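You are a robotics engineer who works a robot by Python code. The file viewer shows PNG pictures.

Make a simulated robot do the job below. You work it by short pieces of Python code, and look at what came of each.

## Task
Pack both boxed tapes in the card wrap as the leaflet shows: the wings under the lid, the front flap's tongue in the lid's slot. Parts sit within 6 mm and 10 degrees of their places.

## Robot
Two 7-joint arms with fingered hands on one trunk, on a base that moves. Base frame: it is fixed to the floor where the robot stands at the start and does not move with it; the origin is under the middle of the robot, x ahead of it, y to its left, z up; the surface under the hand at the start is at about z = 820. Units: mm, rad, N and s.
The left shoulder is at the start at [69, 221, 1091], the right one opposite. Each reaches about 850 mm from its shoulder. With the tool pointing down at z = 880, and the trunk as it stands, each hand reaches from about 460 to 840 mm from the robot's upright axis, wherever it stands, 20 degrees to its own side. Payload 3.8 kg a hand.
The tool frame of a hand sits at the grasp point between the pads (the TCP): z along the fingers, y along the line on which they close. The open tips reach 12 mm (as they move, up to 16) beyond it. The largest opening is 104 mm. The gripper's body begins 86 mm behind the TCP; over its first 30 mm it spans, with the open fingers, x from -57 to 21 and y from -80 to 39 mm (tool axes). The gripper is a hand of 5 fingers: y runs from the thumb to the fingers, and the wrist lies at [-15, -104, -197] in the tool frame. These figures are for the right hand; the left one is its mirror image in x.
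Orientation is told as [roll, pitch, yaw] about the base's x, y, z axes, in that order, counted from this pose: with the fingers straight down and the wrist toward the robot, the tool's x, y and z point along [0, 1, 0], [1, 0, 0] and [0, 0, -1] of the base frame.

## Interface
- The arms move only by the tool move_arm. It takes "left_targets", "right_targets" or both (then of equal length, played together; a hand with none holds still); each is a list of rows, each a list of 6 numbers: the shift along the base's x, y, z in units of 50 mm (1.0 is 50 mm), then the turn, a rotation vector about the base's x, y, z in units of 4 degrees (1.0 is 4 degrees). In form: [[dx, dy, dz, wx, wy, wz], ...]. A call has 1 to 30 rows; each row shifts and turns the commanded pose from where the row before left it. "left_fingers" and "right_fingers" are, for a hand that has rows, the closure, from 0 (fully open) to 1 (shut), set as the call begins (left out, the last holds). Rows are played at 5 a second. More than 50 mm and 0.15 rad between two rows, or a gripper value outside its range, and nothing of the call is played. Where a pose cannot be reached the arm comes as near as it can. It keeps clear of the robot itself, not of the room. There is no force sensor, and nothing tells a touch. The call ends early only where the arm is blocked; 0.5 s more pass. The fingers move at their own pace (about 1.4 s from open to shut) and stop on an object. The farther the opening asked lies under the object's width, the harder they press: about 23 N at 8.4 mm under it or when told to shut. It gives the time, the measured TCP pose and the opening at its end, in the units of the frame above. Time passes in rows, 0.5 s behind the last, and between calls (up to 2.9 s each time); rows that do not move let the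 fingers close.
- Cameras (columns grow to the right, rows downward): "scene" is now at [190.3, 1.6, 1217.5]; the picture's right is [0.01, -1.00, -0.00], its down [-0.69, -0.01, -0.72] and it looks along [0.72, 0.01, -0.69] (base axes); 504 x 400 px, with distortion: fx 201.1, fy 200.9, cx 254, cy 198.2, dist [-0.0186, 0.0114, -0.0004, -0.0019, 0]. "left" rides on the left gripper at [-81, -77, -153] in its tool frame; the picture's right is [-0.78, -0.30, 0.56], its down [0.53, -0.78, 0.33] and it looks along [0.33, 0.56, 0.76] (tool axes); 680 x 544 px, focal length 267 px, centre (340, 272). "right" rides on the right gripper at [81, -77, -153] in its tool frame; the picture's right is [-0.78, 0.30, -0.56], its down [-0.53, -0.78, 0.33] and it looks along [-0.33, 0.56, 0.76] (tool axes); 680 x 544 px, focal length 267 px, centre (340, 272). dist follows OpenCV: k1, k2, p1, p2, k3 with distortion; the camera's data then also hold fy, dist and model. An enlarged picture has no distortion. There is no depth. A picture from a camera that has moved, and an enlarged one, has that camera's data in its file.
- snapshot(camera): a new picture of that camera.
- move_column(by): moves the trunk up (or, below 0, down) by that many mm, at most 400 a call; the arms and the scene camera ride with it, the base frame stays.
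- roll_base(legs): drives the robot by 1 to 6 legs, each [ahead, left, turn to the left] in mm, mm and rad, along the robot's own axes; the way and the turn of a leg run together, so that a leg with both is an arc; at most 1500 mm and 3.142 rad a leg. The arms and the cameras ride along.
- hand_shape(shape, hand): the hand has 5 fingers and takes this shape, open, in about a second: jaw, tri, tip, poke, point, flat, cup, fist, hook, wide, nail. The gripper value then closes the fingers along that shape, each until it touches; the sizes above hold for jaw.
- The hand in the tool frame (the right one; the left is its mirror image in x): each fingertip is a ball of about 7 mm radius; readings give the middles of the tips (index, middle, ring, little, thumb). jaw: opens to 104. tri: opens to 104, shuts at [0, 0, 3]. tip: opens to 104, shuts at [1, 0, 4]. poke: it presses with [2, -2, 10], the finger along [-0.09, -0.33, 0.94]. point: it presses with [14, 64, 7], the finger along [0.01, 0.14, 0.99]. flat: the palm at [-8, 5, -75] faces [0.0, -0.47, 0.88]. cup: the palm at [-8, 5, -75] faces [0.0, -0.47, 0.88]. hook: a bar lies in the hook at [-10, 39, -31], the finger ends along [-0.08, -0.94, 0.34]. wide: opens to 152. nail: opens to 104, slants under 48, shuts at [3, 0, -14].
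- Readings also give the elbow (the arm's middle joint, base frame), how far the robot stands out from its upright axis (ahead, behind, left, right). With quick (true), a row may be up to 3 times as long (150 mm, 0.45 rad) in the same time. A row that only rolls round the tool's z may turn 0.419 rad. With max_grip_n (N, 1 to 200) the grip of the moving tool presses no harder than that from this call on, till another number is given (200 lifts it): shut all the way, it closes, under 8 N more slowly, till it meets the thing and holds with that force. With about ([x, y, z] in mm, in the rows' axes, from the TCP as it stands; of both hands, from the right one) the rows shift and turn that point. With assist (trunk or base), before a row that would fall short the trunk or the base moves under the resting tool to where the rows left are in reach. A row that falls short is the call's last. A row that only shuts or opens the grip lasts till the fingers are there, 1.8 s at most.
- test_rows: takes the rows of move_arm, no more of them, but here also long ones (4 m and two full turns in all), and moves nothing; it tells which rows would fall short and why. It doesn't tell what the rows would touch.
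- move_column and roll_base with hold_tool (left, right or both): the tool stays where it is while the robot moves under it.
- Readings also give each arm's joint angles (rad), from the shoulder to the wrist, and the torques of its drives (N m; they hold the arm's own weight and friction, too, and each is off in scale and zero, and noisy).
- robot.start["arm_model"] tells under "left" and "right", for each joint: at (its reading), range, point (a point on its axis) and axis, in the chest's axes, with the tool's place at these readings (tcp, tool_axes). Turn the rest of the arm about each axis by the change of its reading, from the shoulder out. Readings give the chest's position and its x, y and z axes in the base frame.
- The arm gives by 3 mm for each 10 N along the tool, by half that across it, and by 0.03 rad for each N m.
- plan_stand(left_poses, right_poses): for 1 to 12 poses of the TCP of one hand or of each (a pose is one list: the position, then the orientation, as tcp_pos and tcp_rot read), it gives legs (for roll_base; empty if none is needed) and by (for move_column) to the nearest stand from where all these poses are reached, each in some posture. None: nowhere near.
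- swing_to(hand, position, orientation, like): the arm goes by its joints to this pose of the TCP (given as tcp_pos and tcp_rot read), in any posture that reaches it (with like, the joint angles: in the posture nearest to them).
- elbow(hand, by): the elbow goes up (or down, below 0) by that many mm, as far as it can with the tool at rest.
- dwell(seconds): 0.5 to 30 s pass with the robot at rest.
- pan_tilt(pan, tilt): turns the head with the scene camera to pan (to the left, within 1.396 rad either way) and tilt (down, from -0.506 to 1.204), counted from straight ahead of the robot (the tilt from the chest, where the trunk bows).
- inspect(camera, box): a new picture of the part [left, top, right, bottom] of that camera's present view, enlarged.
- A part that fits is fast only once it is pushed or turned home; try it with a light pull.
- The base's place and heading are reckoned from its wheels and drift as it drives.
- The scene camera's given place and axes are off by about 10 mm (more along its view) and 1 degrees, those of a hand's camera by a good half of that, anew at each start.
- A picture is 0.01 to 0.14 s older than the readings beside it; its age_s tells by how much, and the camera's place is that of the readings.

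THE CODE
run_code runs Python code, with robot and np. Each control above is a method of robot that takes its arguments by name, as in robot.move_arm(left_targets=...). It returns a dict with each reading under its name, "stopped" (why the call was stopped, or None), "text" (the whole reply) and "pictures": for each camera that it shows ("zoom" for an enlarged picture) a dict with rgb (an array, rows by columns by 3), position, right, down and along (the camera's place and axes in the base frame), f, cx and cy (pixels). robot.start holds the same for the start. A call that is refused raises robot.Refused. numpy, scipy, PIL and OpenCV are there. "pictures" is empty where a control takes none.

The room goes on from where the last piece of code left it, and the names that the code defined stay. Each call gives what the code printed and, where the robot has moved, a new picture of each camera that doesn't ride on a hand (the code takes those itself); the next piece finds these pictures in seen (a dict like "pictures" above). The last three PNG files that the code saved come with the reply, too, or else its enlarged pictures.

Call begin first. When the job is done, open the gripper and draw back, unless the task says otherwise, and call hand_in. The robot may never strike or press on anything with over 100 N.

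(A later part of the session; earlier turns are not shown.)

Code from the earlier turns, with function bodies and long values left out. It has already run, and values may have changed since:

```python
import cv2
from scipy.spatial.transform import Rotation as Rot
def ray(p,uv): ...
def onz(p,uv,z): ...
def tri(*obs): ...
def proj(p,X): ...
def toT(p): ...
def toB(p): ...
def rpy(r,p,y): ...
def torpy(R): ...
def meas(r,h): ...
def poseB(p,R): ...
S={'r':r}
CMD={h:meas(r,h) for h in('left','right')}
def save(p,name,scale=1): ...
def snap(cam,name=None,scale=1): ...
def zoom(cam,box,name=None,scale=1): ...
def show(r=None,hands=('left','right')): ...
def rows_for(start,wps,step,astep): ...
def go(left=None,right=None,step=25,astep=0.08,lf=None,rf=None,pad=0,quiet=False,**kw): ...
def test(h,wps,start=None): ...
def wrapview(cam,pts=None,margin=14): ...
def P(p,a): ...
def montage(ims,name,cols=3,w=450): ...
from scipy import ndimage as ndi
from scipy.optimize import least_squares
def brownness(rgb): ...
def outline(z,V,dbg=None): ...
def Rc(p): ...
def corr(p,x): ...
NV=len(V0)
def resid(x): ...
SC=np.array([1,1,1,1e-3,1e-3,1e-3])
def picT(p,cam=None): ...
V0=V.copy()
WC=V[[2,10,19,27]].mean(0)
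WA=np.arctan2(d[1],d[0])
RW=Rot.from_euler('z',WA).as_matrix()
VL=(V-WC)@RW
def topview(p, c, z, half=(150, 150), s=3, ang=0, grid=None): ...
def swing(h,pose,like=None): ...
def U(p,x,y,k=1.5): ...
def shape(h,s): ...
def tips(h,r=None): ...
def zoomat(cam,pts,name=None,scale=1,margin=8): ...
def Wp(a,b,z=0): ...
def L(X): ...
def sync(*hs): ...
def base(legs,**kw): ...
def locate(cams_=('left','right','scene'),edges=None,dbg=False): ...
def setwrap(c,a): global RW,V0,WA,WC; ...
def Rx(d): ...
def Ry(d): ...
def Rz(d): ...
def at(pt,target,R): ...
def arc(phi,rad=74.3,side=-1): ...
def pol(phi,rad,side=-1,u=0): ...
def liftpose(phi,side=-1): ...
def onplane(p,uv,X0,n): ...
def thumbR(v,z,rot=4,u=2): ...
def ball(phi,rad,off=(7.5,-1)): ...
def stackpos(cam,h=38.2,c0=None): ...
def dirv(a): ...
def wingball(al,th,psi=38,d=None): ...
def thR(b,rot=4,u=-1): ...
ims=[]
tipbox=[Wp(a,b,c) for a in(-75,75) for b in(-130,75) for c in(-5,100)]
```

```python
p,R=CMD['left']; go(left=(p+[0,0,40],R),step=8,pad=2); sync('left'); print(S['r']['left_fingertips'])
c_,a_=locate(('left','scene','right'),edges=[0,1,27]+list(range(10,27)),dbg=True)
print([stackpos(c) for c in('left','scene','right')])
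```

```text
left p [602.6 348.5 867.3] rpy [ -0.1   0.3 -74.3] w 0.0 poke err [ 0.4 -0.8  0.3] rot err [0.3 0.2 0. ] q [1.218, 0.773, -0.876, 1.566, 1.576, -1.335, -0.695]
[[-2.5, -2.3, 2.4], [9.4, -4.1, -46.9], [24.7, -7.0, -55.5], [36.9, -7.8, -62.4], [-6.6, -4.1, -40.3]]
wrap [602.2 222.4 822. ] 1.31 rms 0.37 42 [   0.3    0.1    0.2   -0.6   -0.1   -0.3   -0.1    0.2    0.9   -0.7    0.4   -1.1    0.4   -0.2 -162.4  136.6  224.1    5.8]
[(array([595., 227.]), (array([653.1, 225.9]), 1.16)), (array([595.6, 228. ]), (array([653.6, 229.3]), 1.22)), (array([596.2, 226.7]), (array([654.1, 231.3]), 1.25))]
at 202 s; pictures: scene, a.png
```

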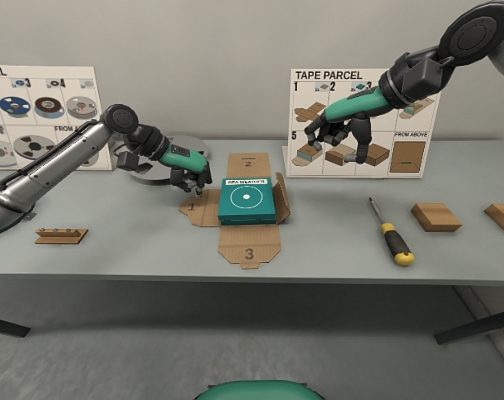

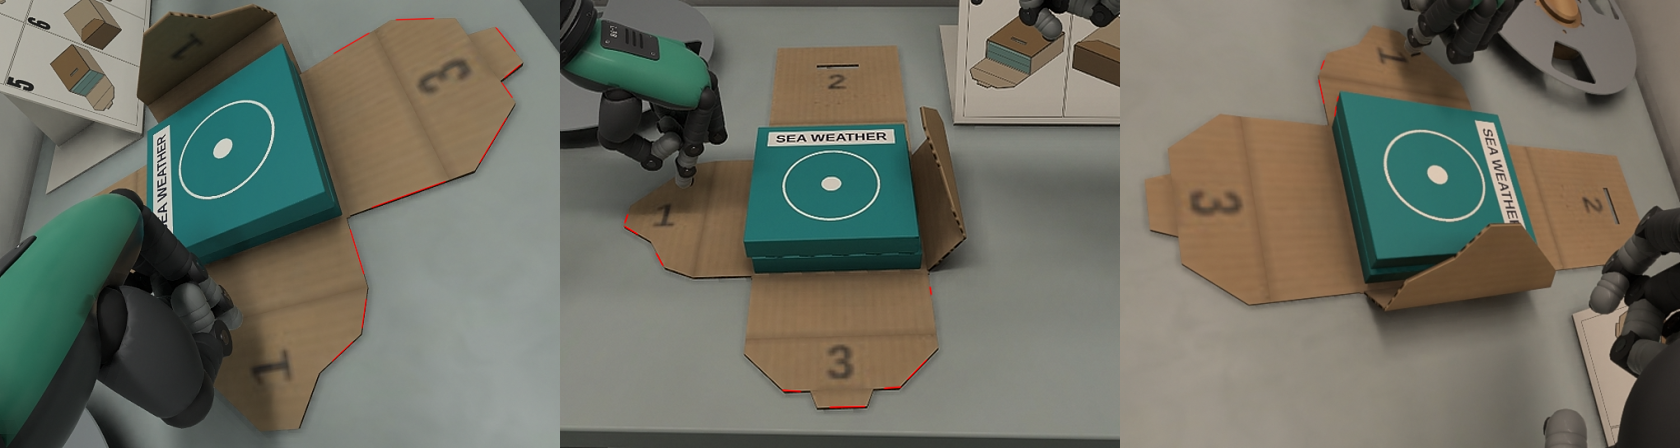

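```python
def edgefit(z,V,edges,search=6):
    rgb=z['rgb']; a=rgb.astype(float); b=brownness(rgb); lum=a.mean(2); H,W=b.shape
    uv=proj(z,V); N=len(V); lines=[None]*N; poly=uv.astype(np.float32)
    for i in edges:
        A,B=uv[i],uv[(i+1)%N]; Ln=np.linalg.norm(B-A); d=(B-A)/Ln; nn=np.array([d[1],-d[0]])
        if cv2.pointPolygonTest(poly,tuple(map(float,(A+B)/2+nn*2)),False)>0: nn=-nn
        ss=np.arange(-search-3,search+3.01,0.25); ts=np.linspace(0.2,0.8,max(6,int(Ln/3))); pts=[]
        for tt in ts:
            q=A+(B-A)*tt
            if not(search+4<q[0]<W-search-4 and search+4<q[1]<H-search-4): continue
            cc=(q+ss[:,None]*nn)[:,::-1].T
            pb=ndi.map_coordinates(b,cc,order=1); pl_=ndi.map_coordinates(lum,cc,order=1)
            bi,bo,li,lo=pb[:10].mean(),pb[-10:].mean(),pl_[:10].mean(),pl_[-10:].mean()
            if bi-bo<0.18 or bi<0.25 or bo<-0.2 or lo<0.6*li: continue
            pr=np.minimum((pb-(bi+bo)/2)/(bi-bo),(pl_-0.6*li)/li)
            j=np.where((pr[:-1]>0)&(pr[1:]<=0))[0]
            if len(j)==0: continue
            j=j[0]; pts.append(q+nn*(ss[j]+0.25*pr[j]/(pr[j]-pr[j+1])))
        pts=np.array(pts)
        if len(pts)<max(5,0.4*len(ts)): continue
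        cc=pts.mean(0); U_,Sv,Vt=np.linalg.svd(pts-cc); res=(pts-cc)@Vt[1]
        if res.std()>0.6 or abs(Vt[0]@d)<0.99: continue
        pr=(pts-cc)@Vt[0]; lines[i]=(cc+Vt[0]*pr.min(),cc+Vt[0]*pr.max())
    return lines
E_LID=[0,1,27];E_FRONT=list(range(10,19));E_LEFT=list(range(19,27));E_RIGHT=list(range(2,10))
def locate(cams_=('left','scene','right'),edges=None,dbg=False,apply=False):
    edges=list(range(NV)) if edges is None else edges
    pts=V0[sorted(set(edges)|{(e+1)%NV for e in edges})]
    zs_=[wrapview(c,pts,20) for c in cams_]
    x=np.r_[WC,WA*1000,np.zeros(6*len(zs_))]
    def Vof(x): return VL@Rot.from_euler('z',x[3]/1000).as_matrix().T+x[:3]
    def f(x):
        V=Vof(x); out=[]; E=x[4:].reshape(-1,6)
        for z,e in zip(zs_,E):
            uv=proj(corr(z,e*SC),V)
            for i,l in enumerate(z['lines']):
                if l is None: continue
                A,B=uv[i],uv[(i+1)%NV]; d=(B-A)/np.linalg.norm(B-A); n=np.array([d[1],-d[0]])
                out+=[(l[0]-A)@n/0.4,(l[1]-A)@n/0.4]
        S['nres']=len(out)
        return np.r_[out,(E/np.array([.9,.9,.9,2,2,2])).ravel(),(x[2]-823.4)/0.5]
    for se in (14,8,4):
        for z,e in zip(zs_,x[4:].reshape(-1,6)): z['lines']=edgefit(corr(z,e*SC),Vof(x),edges,se)
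        s=least_squares(f,x,loss='soft_l1'); x=s.x
    print('wrap',x[:3],round(np.degrees(x[3]/1000),2),'med',round(np.median(np.abs(s.fun[:S['nres']])),2),[sum(l is not None for l in z['lines']) for z in zs_],'maxcorr',np.abs(x[4:]).max().round(1))
    if dbg:
        ims=[]
        for z in zs_:
            im=z['rgb'].copy()
            for l in z['lines']:
                if l is not None: cv2.line(im,tuple((l[0]*16).astype(int)),tuple((l[1]*16).astype(int)),(255,0,0),1,cv2.LINE_AA,4)
            ims.append(im)
        montage(ims,'a.png',w=560)
    if apply: setwrap(x[:3],x[3]/1000)
    return x[:3],x[3]/1000
locate(edges=E_LID+E_FRONT+E_LEFT,dbg=True,apply=True)
PK_L=np.array(S['r']['left_fingertips'][0]); Rl=RW@rpy(0,0,-75)
go(left=[at(PK_L,Wp(0,100,40),Rl),at(PK_L,Wp(0,86,28),Rl)],step=10)
for vv in (80,77):
    go(left=at(PK_L,Wp(0,vv,28),Rl),step=2,pad=1,quiet=True); print(L(tips('left'))[0],stackpos('scene'))
```

```text
wrap [602.2 221.9 823.2] 1.29 med 0.19 [16, 20, 16] maxcorr 1.1
left p [603.9 308.5 852.9] rpy [  0.3   0.2 -73.6] w 0.0 poke err [ 0.7  2.2 -0.7] rot err [ 0.2 -0.2  0.1] q [1.215, 0.693, -0.915, 1.573, 1.499, -1.29, -0.616]
[ 1.3 80.2 28.6] (array([596.1, 223.6]), (array([654.2, 220.3]), 1.09))
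[ 0.1 76.2 28.3] (array([596.6, 217.1]), (array([654.6, 215.3]), 0.87))
at 206 s; pictures: scene, a.png
```

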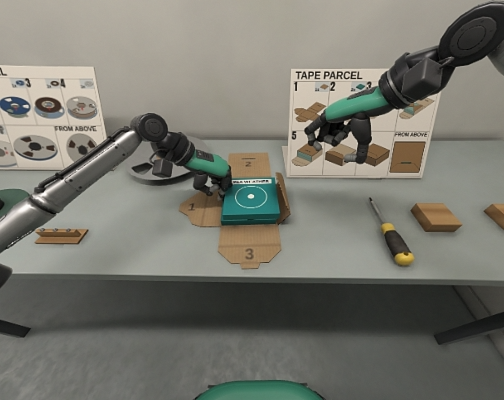

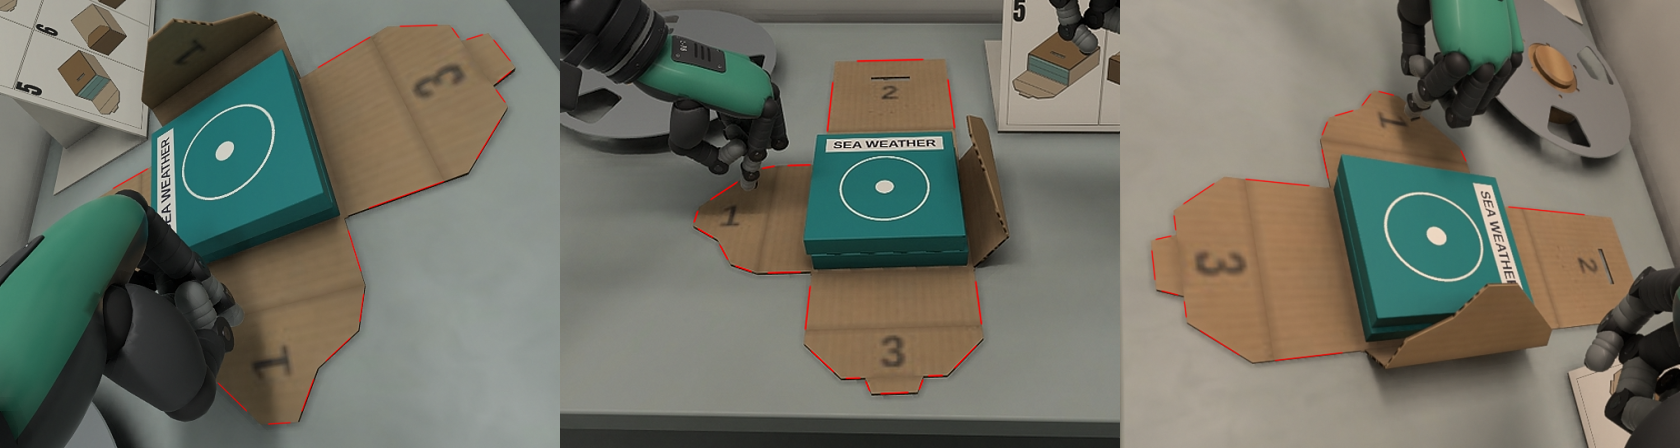

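```python
go(left=[at(PK_L,Wp(0,95,30),Rl),at(PK_L,Wp(-20,170,120),RW@rpy(0,0,-50))],step=15)
locate(edges=E_LID+E_FRONT+E_LEFT,apply=True)
print([stackpos(c) for c in('left','scene','right')])
core=[Wp(a,b,c) for a in(-85,85) for b in(-100,85) for c in(0,50)]
zl=zoomat('left',core,'a.png',1.5); zs=zoomat('scene',core,'b.png',2)
```

```text
left p [581.3 393.3 944.5] rpy [  0.   -0.1 -48.6] w 0.0 poke err [-0.4  2.  -1.1] rot err [-0.  -0.   0.1] q [1.253, 0.998, -0.787, 1.85, 1.477, -1.318, -0.147]
wrap [602.  221.6 823. ] 1.28 med 0.2 [20, 20, 17] maxcorr 1.3
[(array([594.3, 215.5]), (array([652.2, 216.4]), 0.9)), (array([596.7, 216.3]), (array([654.7, 217.4]), 0.91)), (array([597.2, 215.2]), (array([655.1, 225.4]), 1.0))]
at 208 s; pictures: scene, a.png, b.png
```

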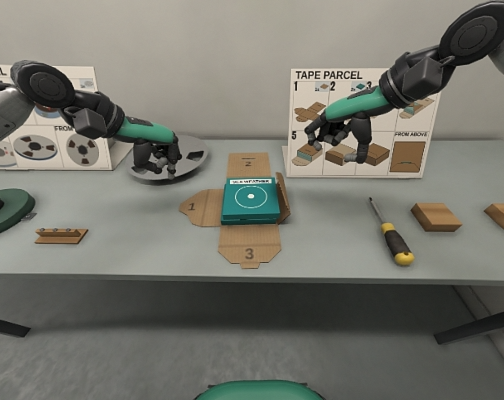

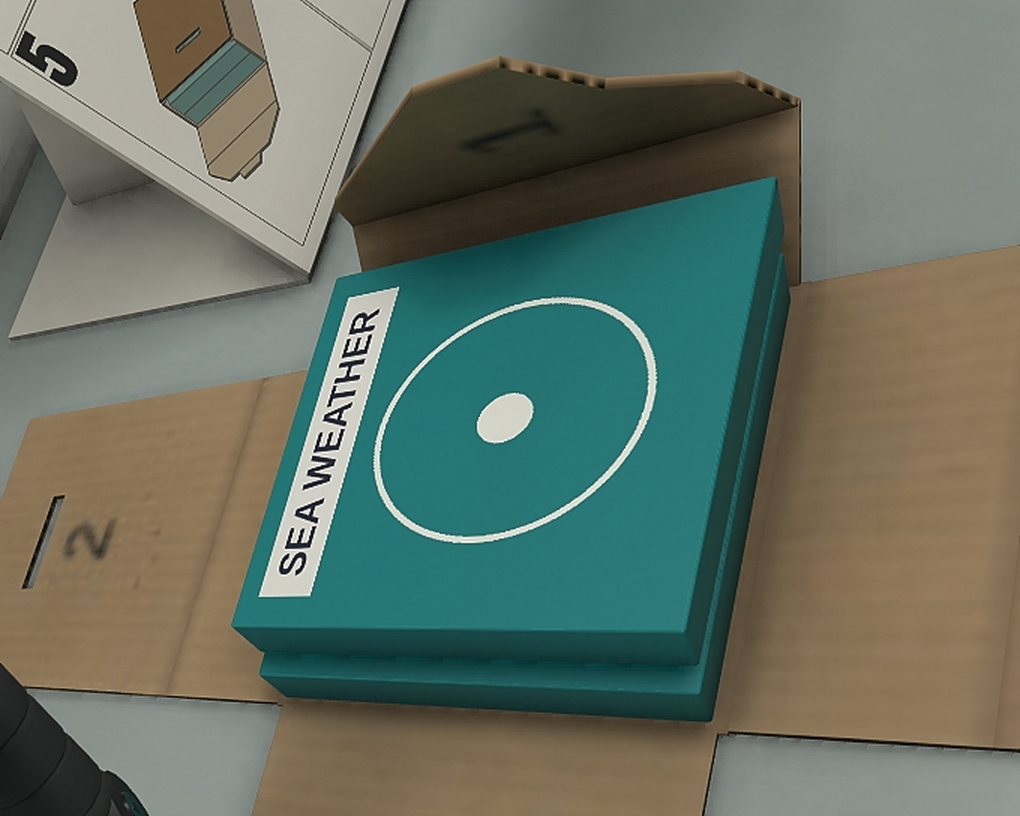

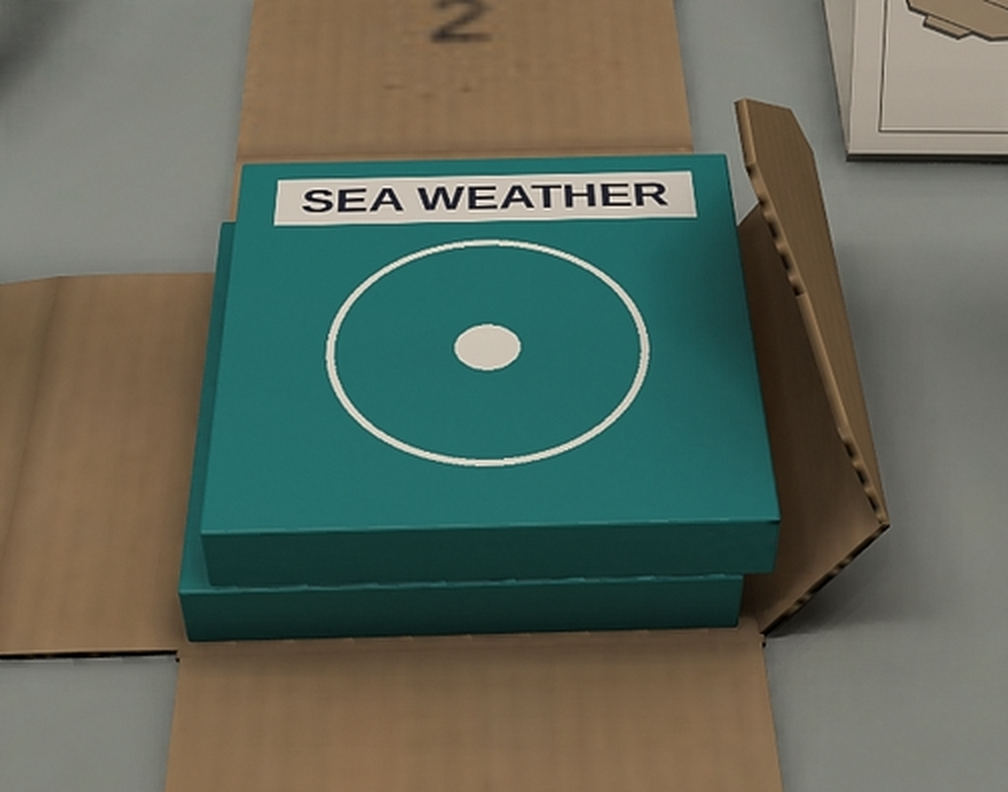

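```python
def onu(o,u): return L(onplane(*o,Wp(u,0,0),RW[:,0]))
def onv(o,v): return L(onplane(*o,Wp(0,v,0),RW[:,1]))
print(onu(U(zs,765,633,2),-68.3),onu(U(zs,886,524,2),-68.3),onu(U(zs,749,165,2),-12))
shape('right','poke'); go(right=CMD['right'],pad=4); print(S['r']['right_fingertips'])
Rr=RW@rpy(0,0,20)
PK_R=np.array(S['r']['right_fingertips'][0])
wp=[at(PK_R,Wp(0,-110,150),Rr),at(PK_R,Wp(0,-100,92),Rr)]
print(test('right',wp))
go(right=wp,step=15); print(L(tips('right')))
tipbox=[Wp(a,b,c) for a in(-75,75) for b in(-150,75) for c in(-5,130)]
zs=zoomat('scene',tipbox,'a.png',2,margin=2); zl=zoomat('left',tipbox,'b.png',1.5,margin=2)
```

```text
[-68.3 -71.1  -0.5] [-68.3 -96.   39.1] [-12.  -66.2 100.5]
right poke 0.0 [[0.8, 6.8, 5.5], [-8.8, -2.6, -45.0], [-24.9, -6.8, -51.6], [-38.9, -8.5, -54.7], [10.1, 0.4, -38.8]]
right p [569.8  52.2 992.9] rpy [-0.2 -0.2 50.1] w 0.0 poke err [ 1.4  1.4 -0.5] rot err [ 0.1 -0.3  0.1] q [1.656, 1.025, -1.148, 1.892, 1.614, -1.243, -0.007]
[[2.0, 0.2, 3.0], [-9.1, -3.0, -47.2], [-24.5, -6.4, -54.9], [-36.7, -8.3, -61.7], [6.2, -2.6, -41.3]]
every row is in reach
right fingertips at the last pose, as now bent (base frame): [[712.0, 347.0, 916.0], [710.0, 336.0, 966.0], [708.0, 320.0, 974.0], [709.0, 308.0, 981.0], [708.0, 351.0, 960.0]]
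right p [605.8 120.8 919.4] rpy [ 0.1 -0.1 21.3] w 0.0 poke err [1.  1.1 1.4] rot err [ 0.1 -0.1  0. ] q [1.653, 0.792, -1.361, 1.895, 1.089, -1.23, 0.771]
[[   1.   -98.9   93.4]
 [   1.7 -110.5  143.5]
 [   3.8 -126.2  151.2]
 [   6.2 -138.3  158. ]
 [  -3.1  -96.   137.7]]
at 214 s; pictures: scene, a.png, b.png
```

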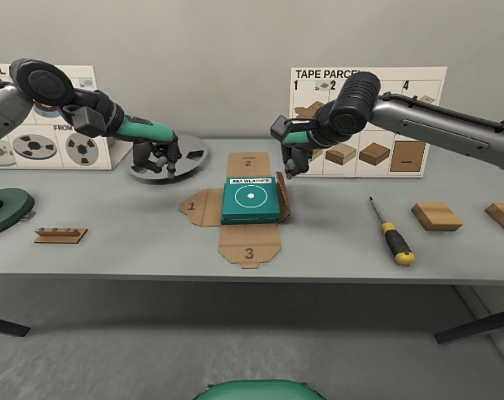

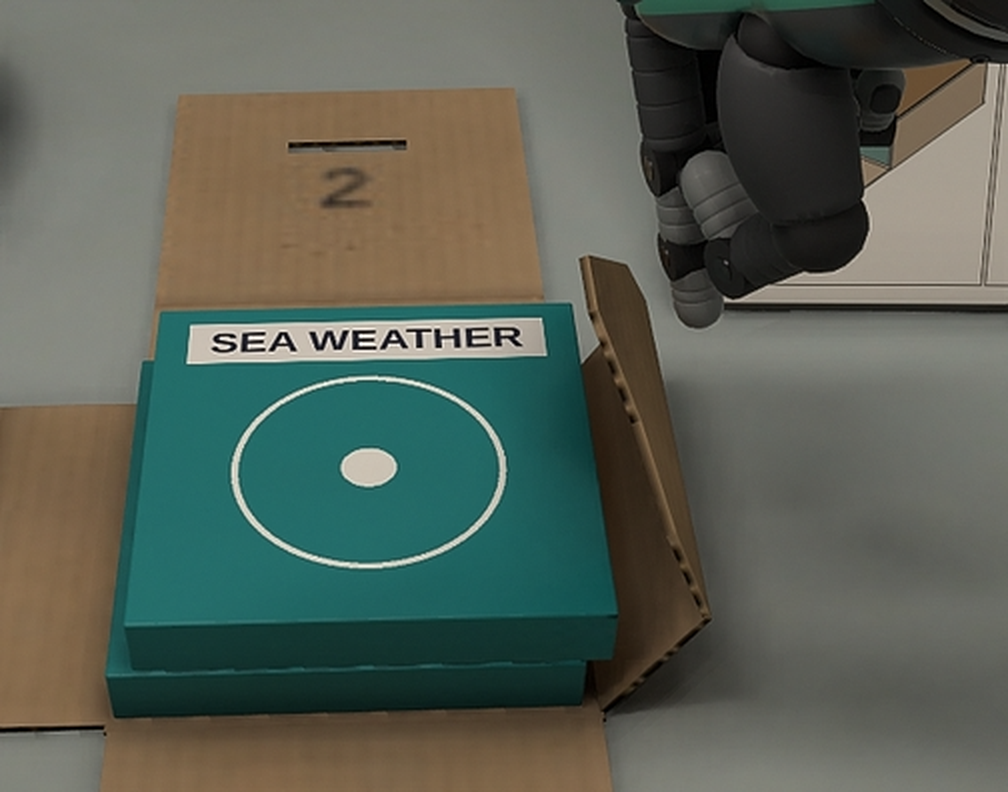

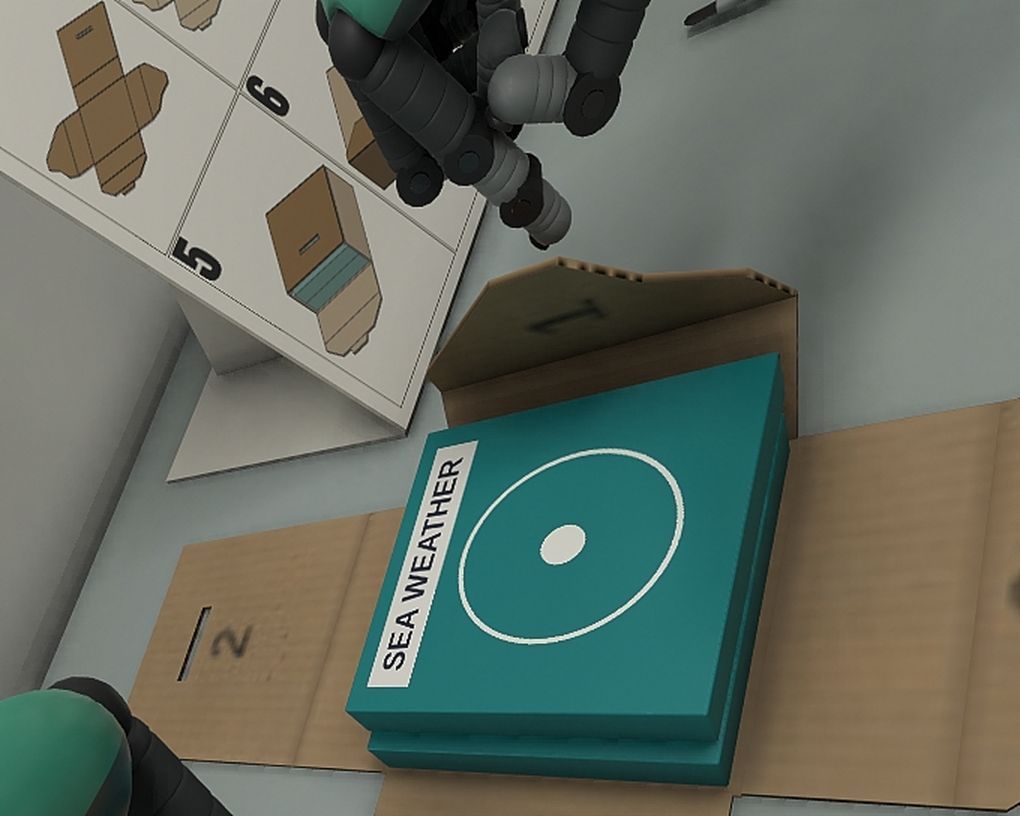

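```python
def fingball(al,th,d,r=8.3):
    return np.array([70.7,-1.3])+47.5*dirv(al)+d*dirv(th)+r*dirv(th-90)
def pkR(b,u=0): return at(PK_R,Wp(u,-b[0],b[1]),Rr)
tipbox=[Wp(a,b,c) for a in(-75,75) for b in(-110,80) for c in(-5,100)]
ims=[]
for seq in ([(58,116,52),(66,130,50),(74,145,48)],[(79,157,47),(84,168,46)],[(88,178,45)]):
    go(right=[pkR(fingball(*x)) for x in seq],step=4,quiet=True); print(L(tips('right'))[0],stackpos('scene'))
    ims.append(zoomat('scene',tipbox,margin=2))
montage(ims,'a.png',cols=2,w=680)
```

```text
[  2.5 -49.3  80.4] (array([596.7, 216.6]), None)
[  1.5 -32.6  65.4] (array([596.3, 220. ]), None)
[ -0.1 -29.   54.8] (None, None)
at 221 s; pictures: scene, a.png
```

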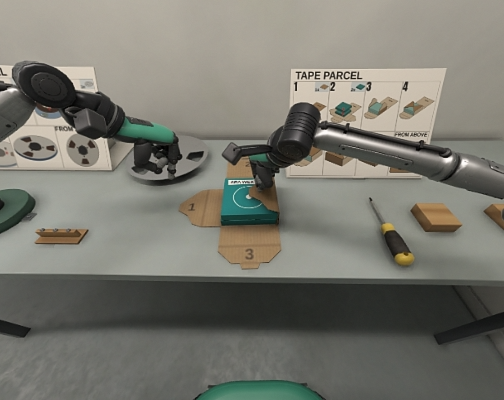

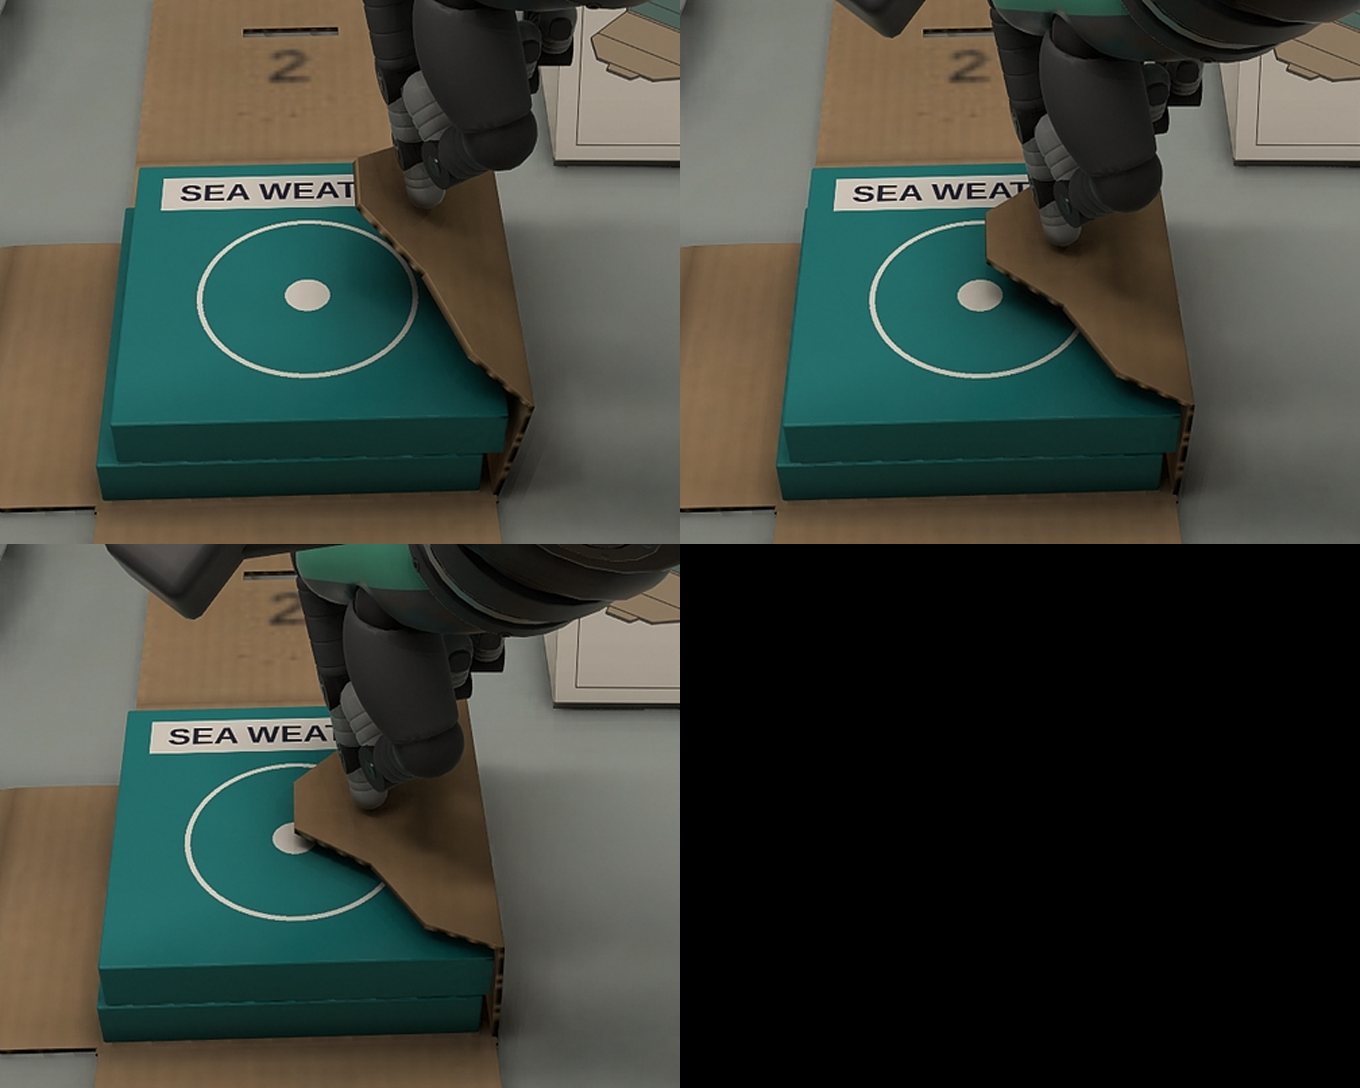

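```python
go(right=pkR(np.array([28.5,45.5])),step=2,pad=1); print(L(tips('right'))[0],S['r']['right_fingertips'][0])
go(left=P(Wp(-10,200,100),(0,0,-89)),step=20,astep=0.1)
shape('left','nail'); go(left=CMD['left'],lf=0.55,pad=6,max_grip_n=5); print(S['r']['left_fingertips'])
locate(('left','scene'),edges=E_LID+E_FRONT+E_LEFT,apply=True)
TH_L=np.array([-0.8,-31.2,-14.0])
def thL(b,rot=4,u=0): return at(TH_L,Wp(u,b[0],b[1]),RW@Rx(-rot)@rpy(0,0,-90))
print(test('left',[thL((203,15)),thL((140,100))]))
sync('left'); go(left=[thL((203,40)),thL((203,12))],step=10,pad=1); print(L(tips('left'))[[0,4]])
tipbox=[Wp(a,b,c) for a in(-40,40) for b in(230,70) for c in(-5,70)]
zs=zoomat('scene',tipbox,'a.png',2,margin=2)
```

```text
right p [604.7 190.7 877.8] rpy [ 0.3 -0.6 21.3] w 0.0 poke err [ 1.6 -0.4  6.3] rot err [ 0.5 -0.4 -0. ] q [1.595, 0.593, -1.426, 1.812, 0.934, -1.215, 0.913]
[  1.  -29.6  51.4] [1.6, -0.6, 3.4]
left p [587.5 424.6 921.7] rpy [  0.1  -0.1 -89.3] w 0.0 poke err [ 0.   3.3 -1.3] rot err [-0.1 -0.1 -0.3] q [1.302, 0.848, -0.799, 1.449, 1.778, -1.607, -1.035]
left nail 95.1 [[0.1, 56.5, 2.6], [9.4, -4.1, -46.9], [24.7, -7.0, -55.5], [36.9, -7.8, -62.4], [-0.1, -56.3, 2.0]]
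left p [587.6 424.3 921.7] rpy [  0.2  -0.1 -89.1] w 46.5 nail err [ 0.1  3.  -1.3] rot err [-0.1 -0.2 -0.1] q [1.302, 0.848, -0.798, 1.45, 1.778, -1.607, -1.033]
[[-1.5, 29.7, -13.7], [9.4, -4.1, -46.9], [24.7, -7.0, -55.5], [36.7, -9.0, -62.3], [-1.4, -30.8, -14.1]]
wrap [601.3 222.2 823.2] 1.3 med 0.21 [16, 18] maxcorr 0.8
every row is in reach
left fingertips at the last pose, as now bent (base frame): [[750.0, 525.0, 927.0], [768.0, 558.0, 958.0], [784.0, 558.0, 965.0], [795.0, 557.0, 972.0], [764.0, 584.0, 923.0]]
left p [596.5 391.9 824.6] rpy [  0.1  -3.8 -88.8] w 46.5 nail err [-1.7 -1.1  1.2] rot err [ 0.2 -0.1 -0.1] q [1.127, 0.777, -0.819, 1.389, 1.728, -1.429, -1.152]
[[ -2.5 141.1  17. ]
 [ -2.3 201.5  13.4]]
at 232 s; pictures: scene, a.png
```

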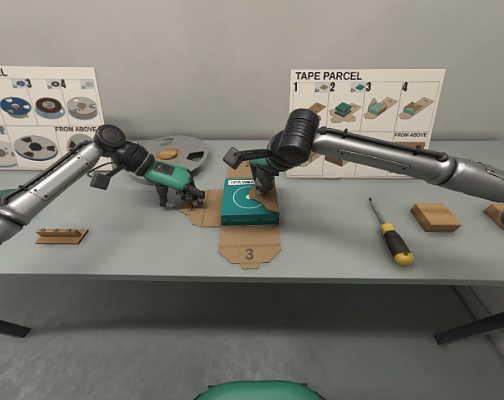

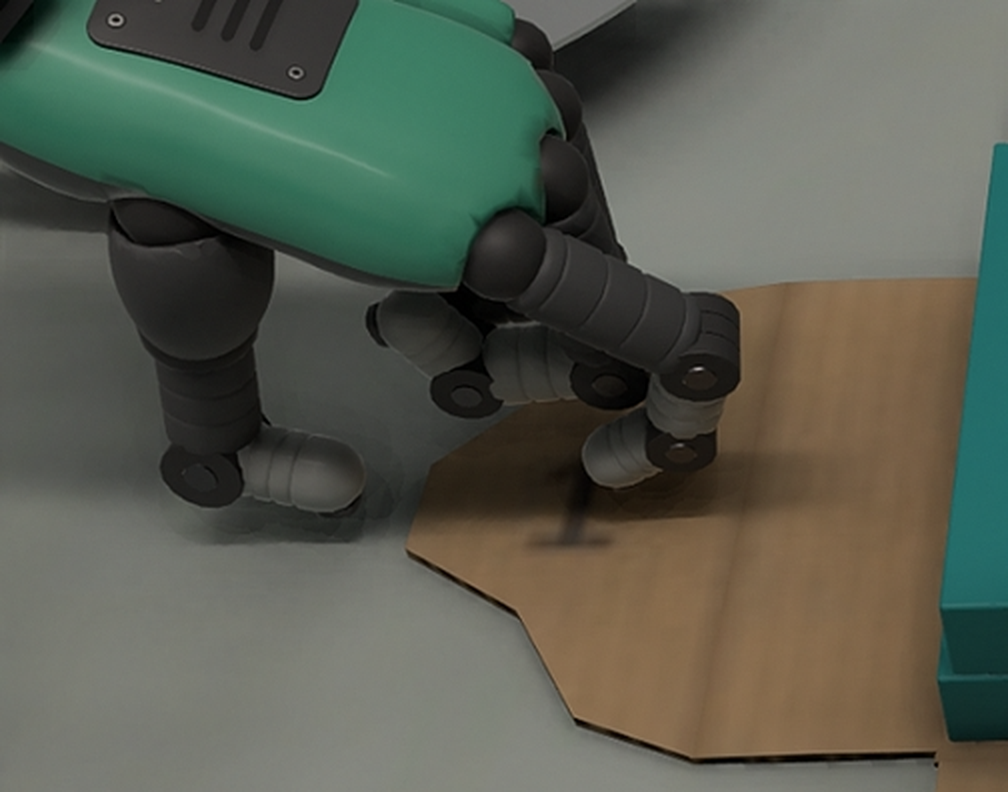

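```python
p,R=CMD['right']; go(right=(p+[0,0,1.2],R),quiet=True)
tipbox=[Wp(a,b,c) for a in(-20,20) for b in(220,140) for c in(-5,25)]
ims=[];errs=[]
for b in ((203,8),(202,5.5),(201,3.5),(197,3.5),(195,3.5)):
    go(left=thL(b,u=1.5),step=3,pad=1,quiet=True); e=meas(S['r'],'left')[0]-CMD['left'][0]; errs.append(e); print(b,L(tips('left'))[[0,4]].ravel(),e)
    ims.append(zoomat('scene',tipbox,margin=2))
montage(ims,'a.png',w=560)
```

```text
(203, 8) [  1.7 142.3  12.7   2.1 202.6   9.1] [1.  0.1 0.9]
(202, 5.5) [ -0.5 139.7  10.5  -0.1 200.1   6.9] [-1.1 -1.5  1.2]
(201, 3.5) [  0.1 139.9   8.4   0.5 200.3   4.8] [-0.6 -0.2  1.1]
(197, 3.5) [ -0.1 134.6   8.    0.1 195.    4.5] [-0.8 -1.5  0.7]
(195, 3.5) [  0.4 133.1   7.9   0.5 193.5   4.4] [-0.4 -1.1  0.6]
at 235 s; pictures: scene, a.png
```

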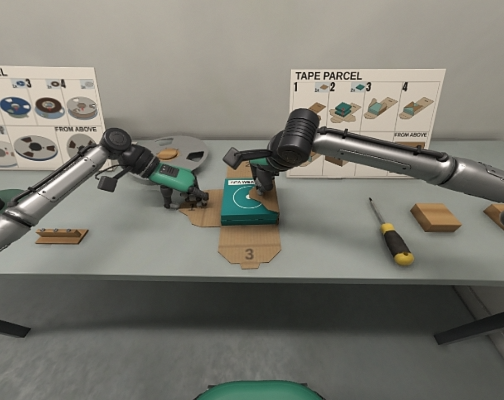

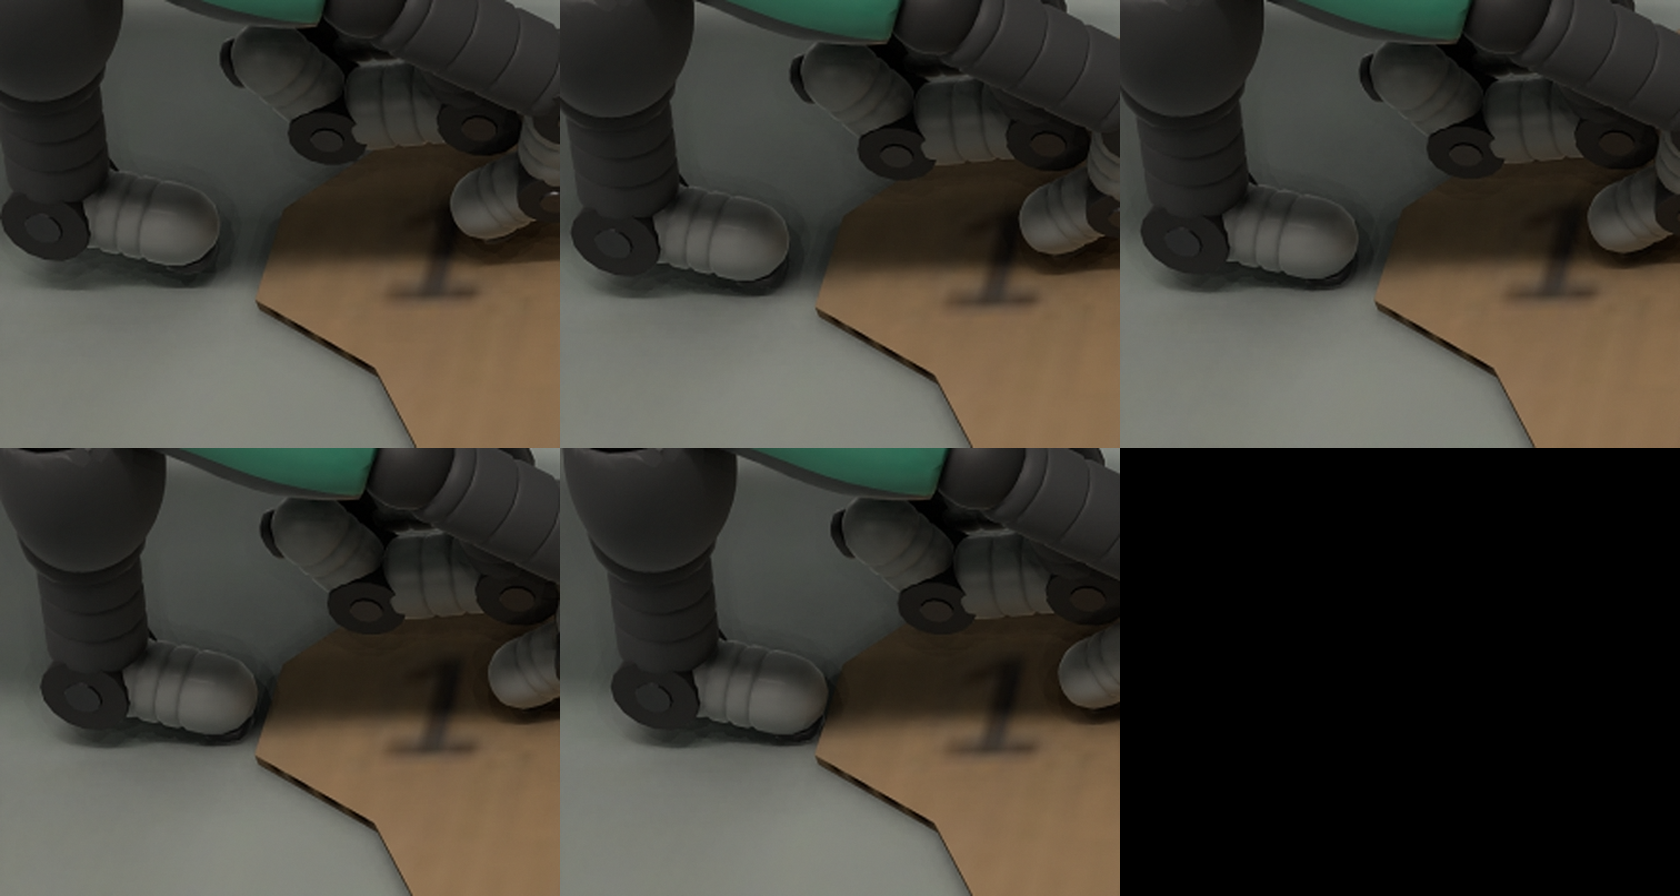

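```python
ims=[]
for b in ((195,2.3),(192.3,2.5),(190.7,2.8)):
    go(left=thL(b,u=1.5),step=3,pad=1,quiet=True); e=meas(S['r'],'left')[0]-CMD['left'][0]; print(b,L(tips('left'))[[0,4]].ravel(),e)
    ims.append(zoomat('scene',tipbox,margin=2))
tipbox=[Wp(a,b,c) for a in(-40,40) for b in(220,70) for c in(-5,70)]
off=np.array([-1.5,-0.8])
for seq in (((1,3),(2,6),(3,9),(4.5,13)),((6,17),(8,22),(11,30))):
    go(left=[thL(wingball(*x,psi=43)+off,u=1.5) for x in seq],step=4,quiet=True); print(L(tips('left'))[[0,4]].ravel(),meas(S['r'],'left')[0]-CMD['left'][0])
    ims.append(zoomat('scene',tipbox,margin=2))
montage(ims,'a.png',w=560)
locate(('left','scene'),edges=E_LID+E_FRONT)
```

```text
(195, 2.3) [  0.2 133.2   7.7   0.  193.    5.2] [-0.5 -1.   1.6]
(192.3, 2.5) [  0.6 130.8   8.5   2.1 192.8   4.5] [-0.1 -0.6  2.3]
(190.7, 2.8) [  0.5 130.5   7.3   1.9 192.6   3.3] [-0.2  0.7  0.8]
[  0.3 128.4  28.1   1.5 189.   24.3] [-0.4 -0.1  2. ]
[ -0.2 122.2  51.    0.2 182.2  47.8] [-1.1  1.9  0.6]
wrap [602.3 220.1 823.2] 0.98 med 0.18 [9, 10] maxcorr 1.8
at 242 s; pictures: scene, a.png
```

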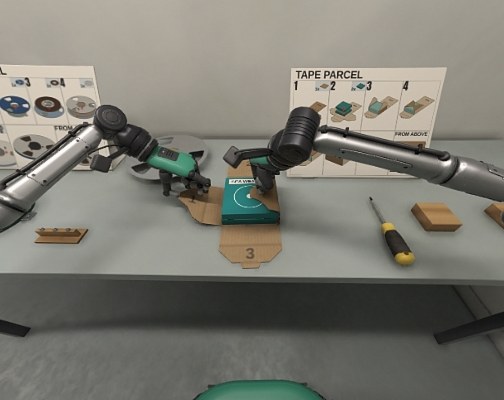

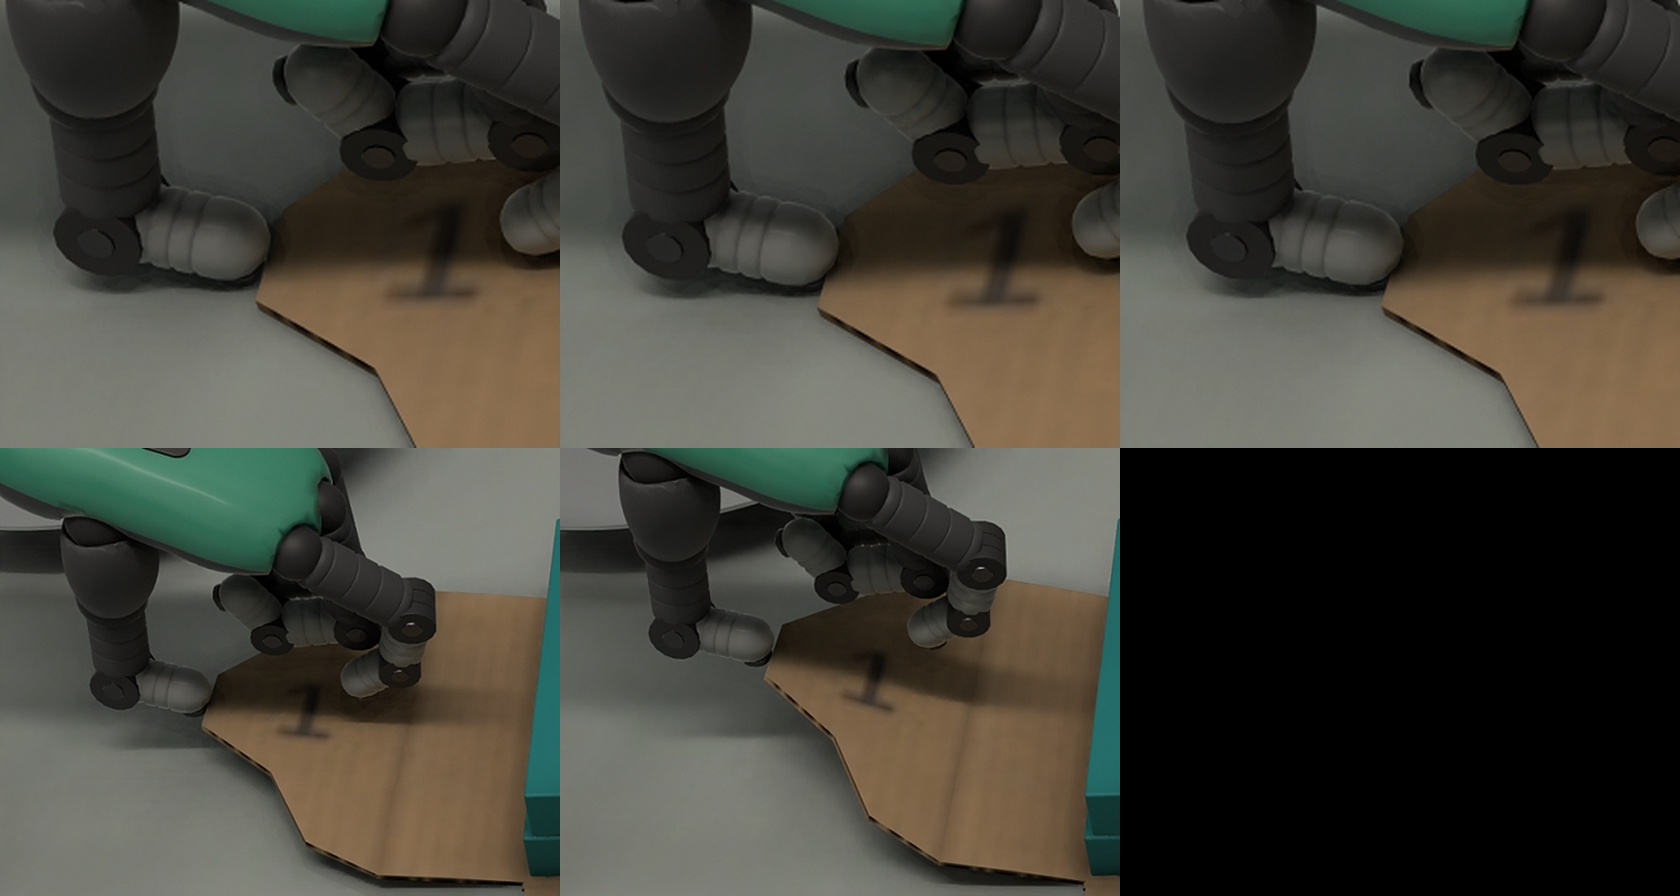

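```python
setwrap([602.0,220.3,823.3],np.radians(1.0))
tipbox=[Wp(a,b,c) for a in(-60,60) for b in(200,-40) for c in(-5,130)]
ims=[]
off=np.array([-0.8,-1.2])
for seq in (((13,35),(16,42),(19,50),(23,58)),((27,66),(32,76),(38,87),(42,94))):
    go(left=[thL(wingball(*x,psi=42)+off,u=1.5) for x in seq],step=4,quiet=True); print(L(tips('left'))[[0,4]].ravel(),meas(S['r'],'left')[0]-CMD['left'][0])
    ims.append(zoomat('scene',tipbox,margin=2))
montage(ims,'a.png',cols=2,w=680)
```

```text
[  0.1  93.4  85.2   0.4 153.4  82. ] [-0.8 -1.6  1.7]
[  0.5  44.2 108.    0.9 104.2 104.8] [-0.3 -1.   1. ]
at 248 s; pictures: scene, a.png
```

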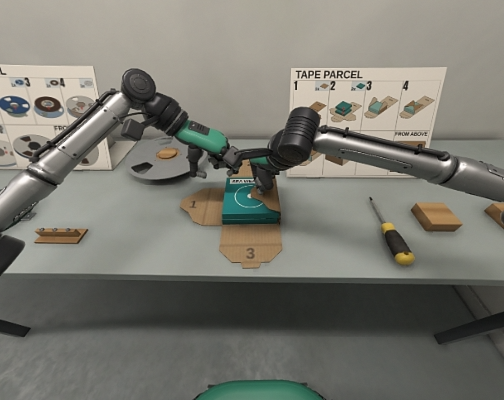

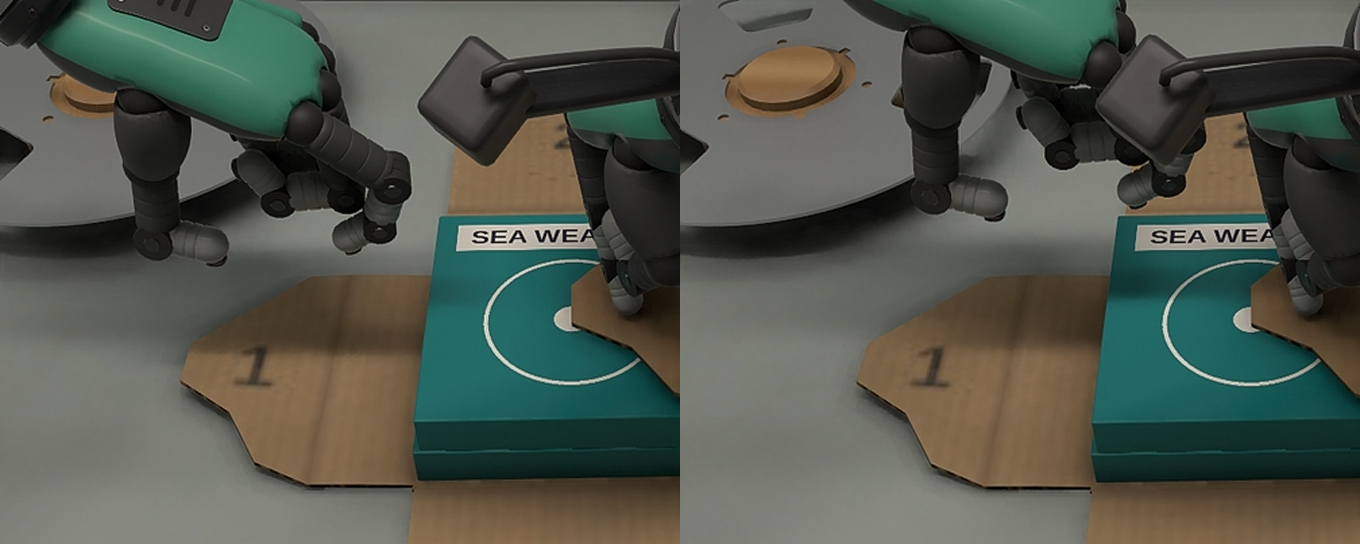

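```python
go(left=[thL((190,100)),thL((215,50))],step=20)
locate(('left','scene'),edges=E_LID+E_FRONT,apply=True)
wb=[Wp(a,b,c) for a in(-72,72) for b in(192,65) for c in(-5,15)]
zs=zoomat('scene',wb,'a.png',2,margin=2); zl=zoomat('left',wb,'b.png',1.5,margin=2)
```

```text
left p [596.9 400.7 862.7] rpy [  0.   -3.8 -88.8] w 46.1 nail err [-2.7 -2.5  1.2] rot err [0.2 0.  0.2] q [1.18, 0.792, -0.789, 1.401, 1.751, -1.496, -1.114]
wrap [602.3 218.4 823.2] 0.52 med 0.23 [9, 10] maxcorr 1.4
at 250 s; pictures: scene, a.png, b.png
```

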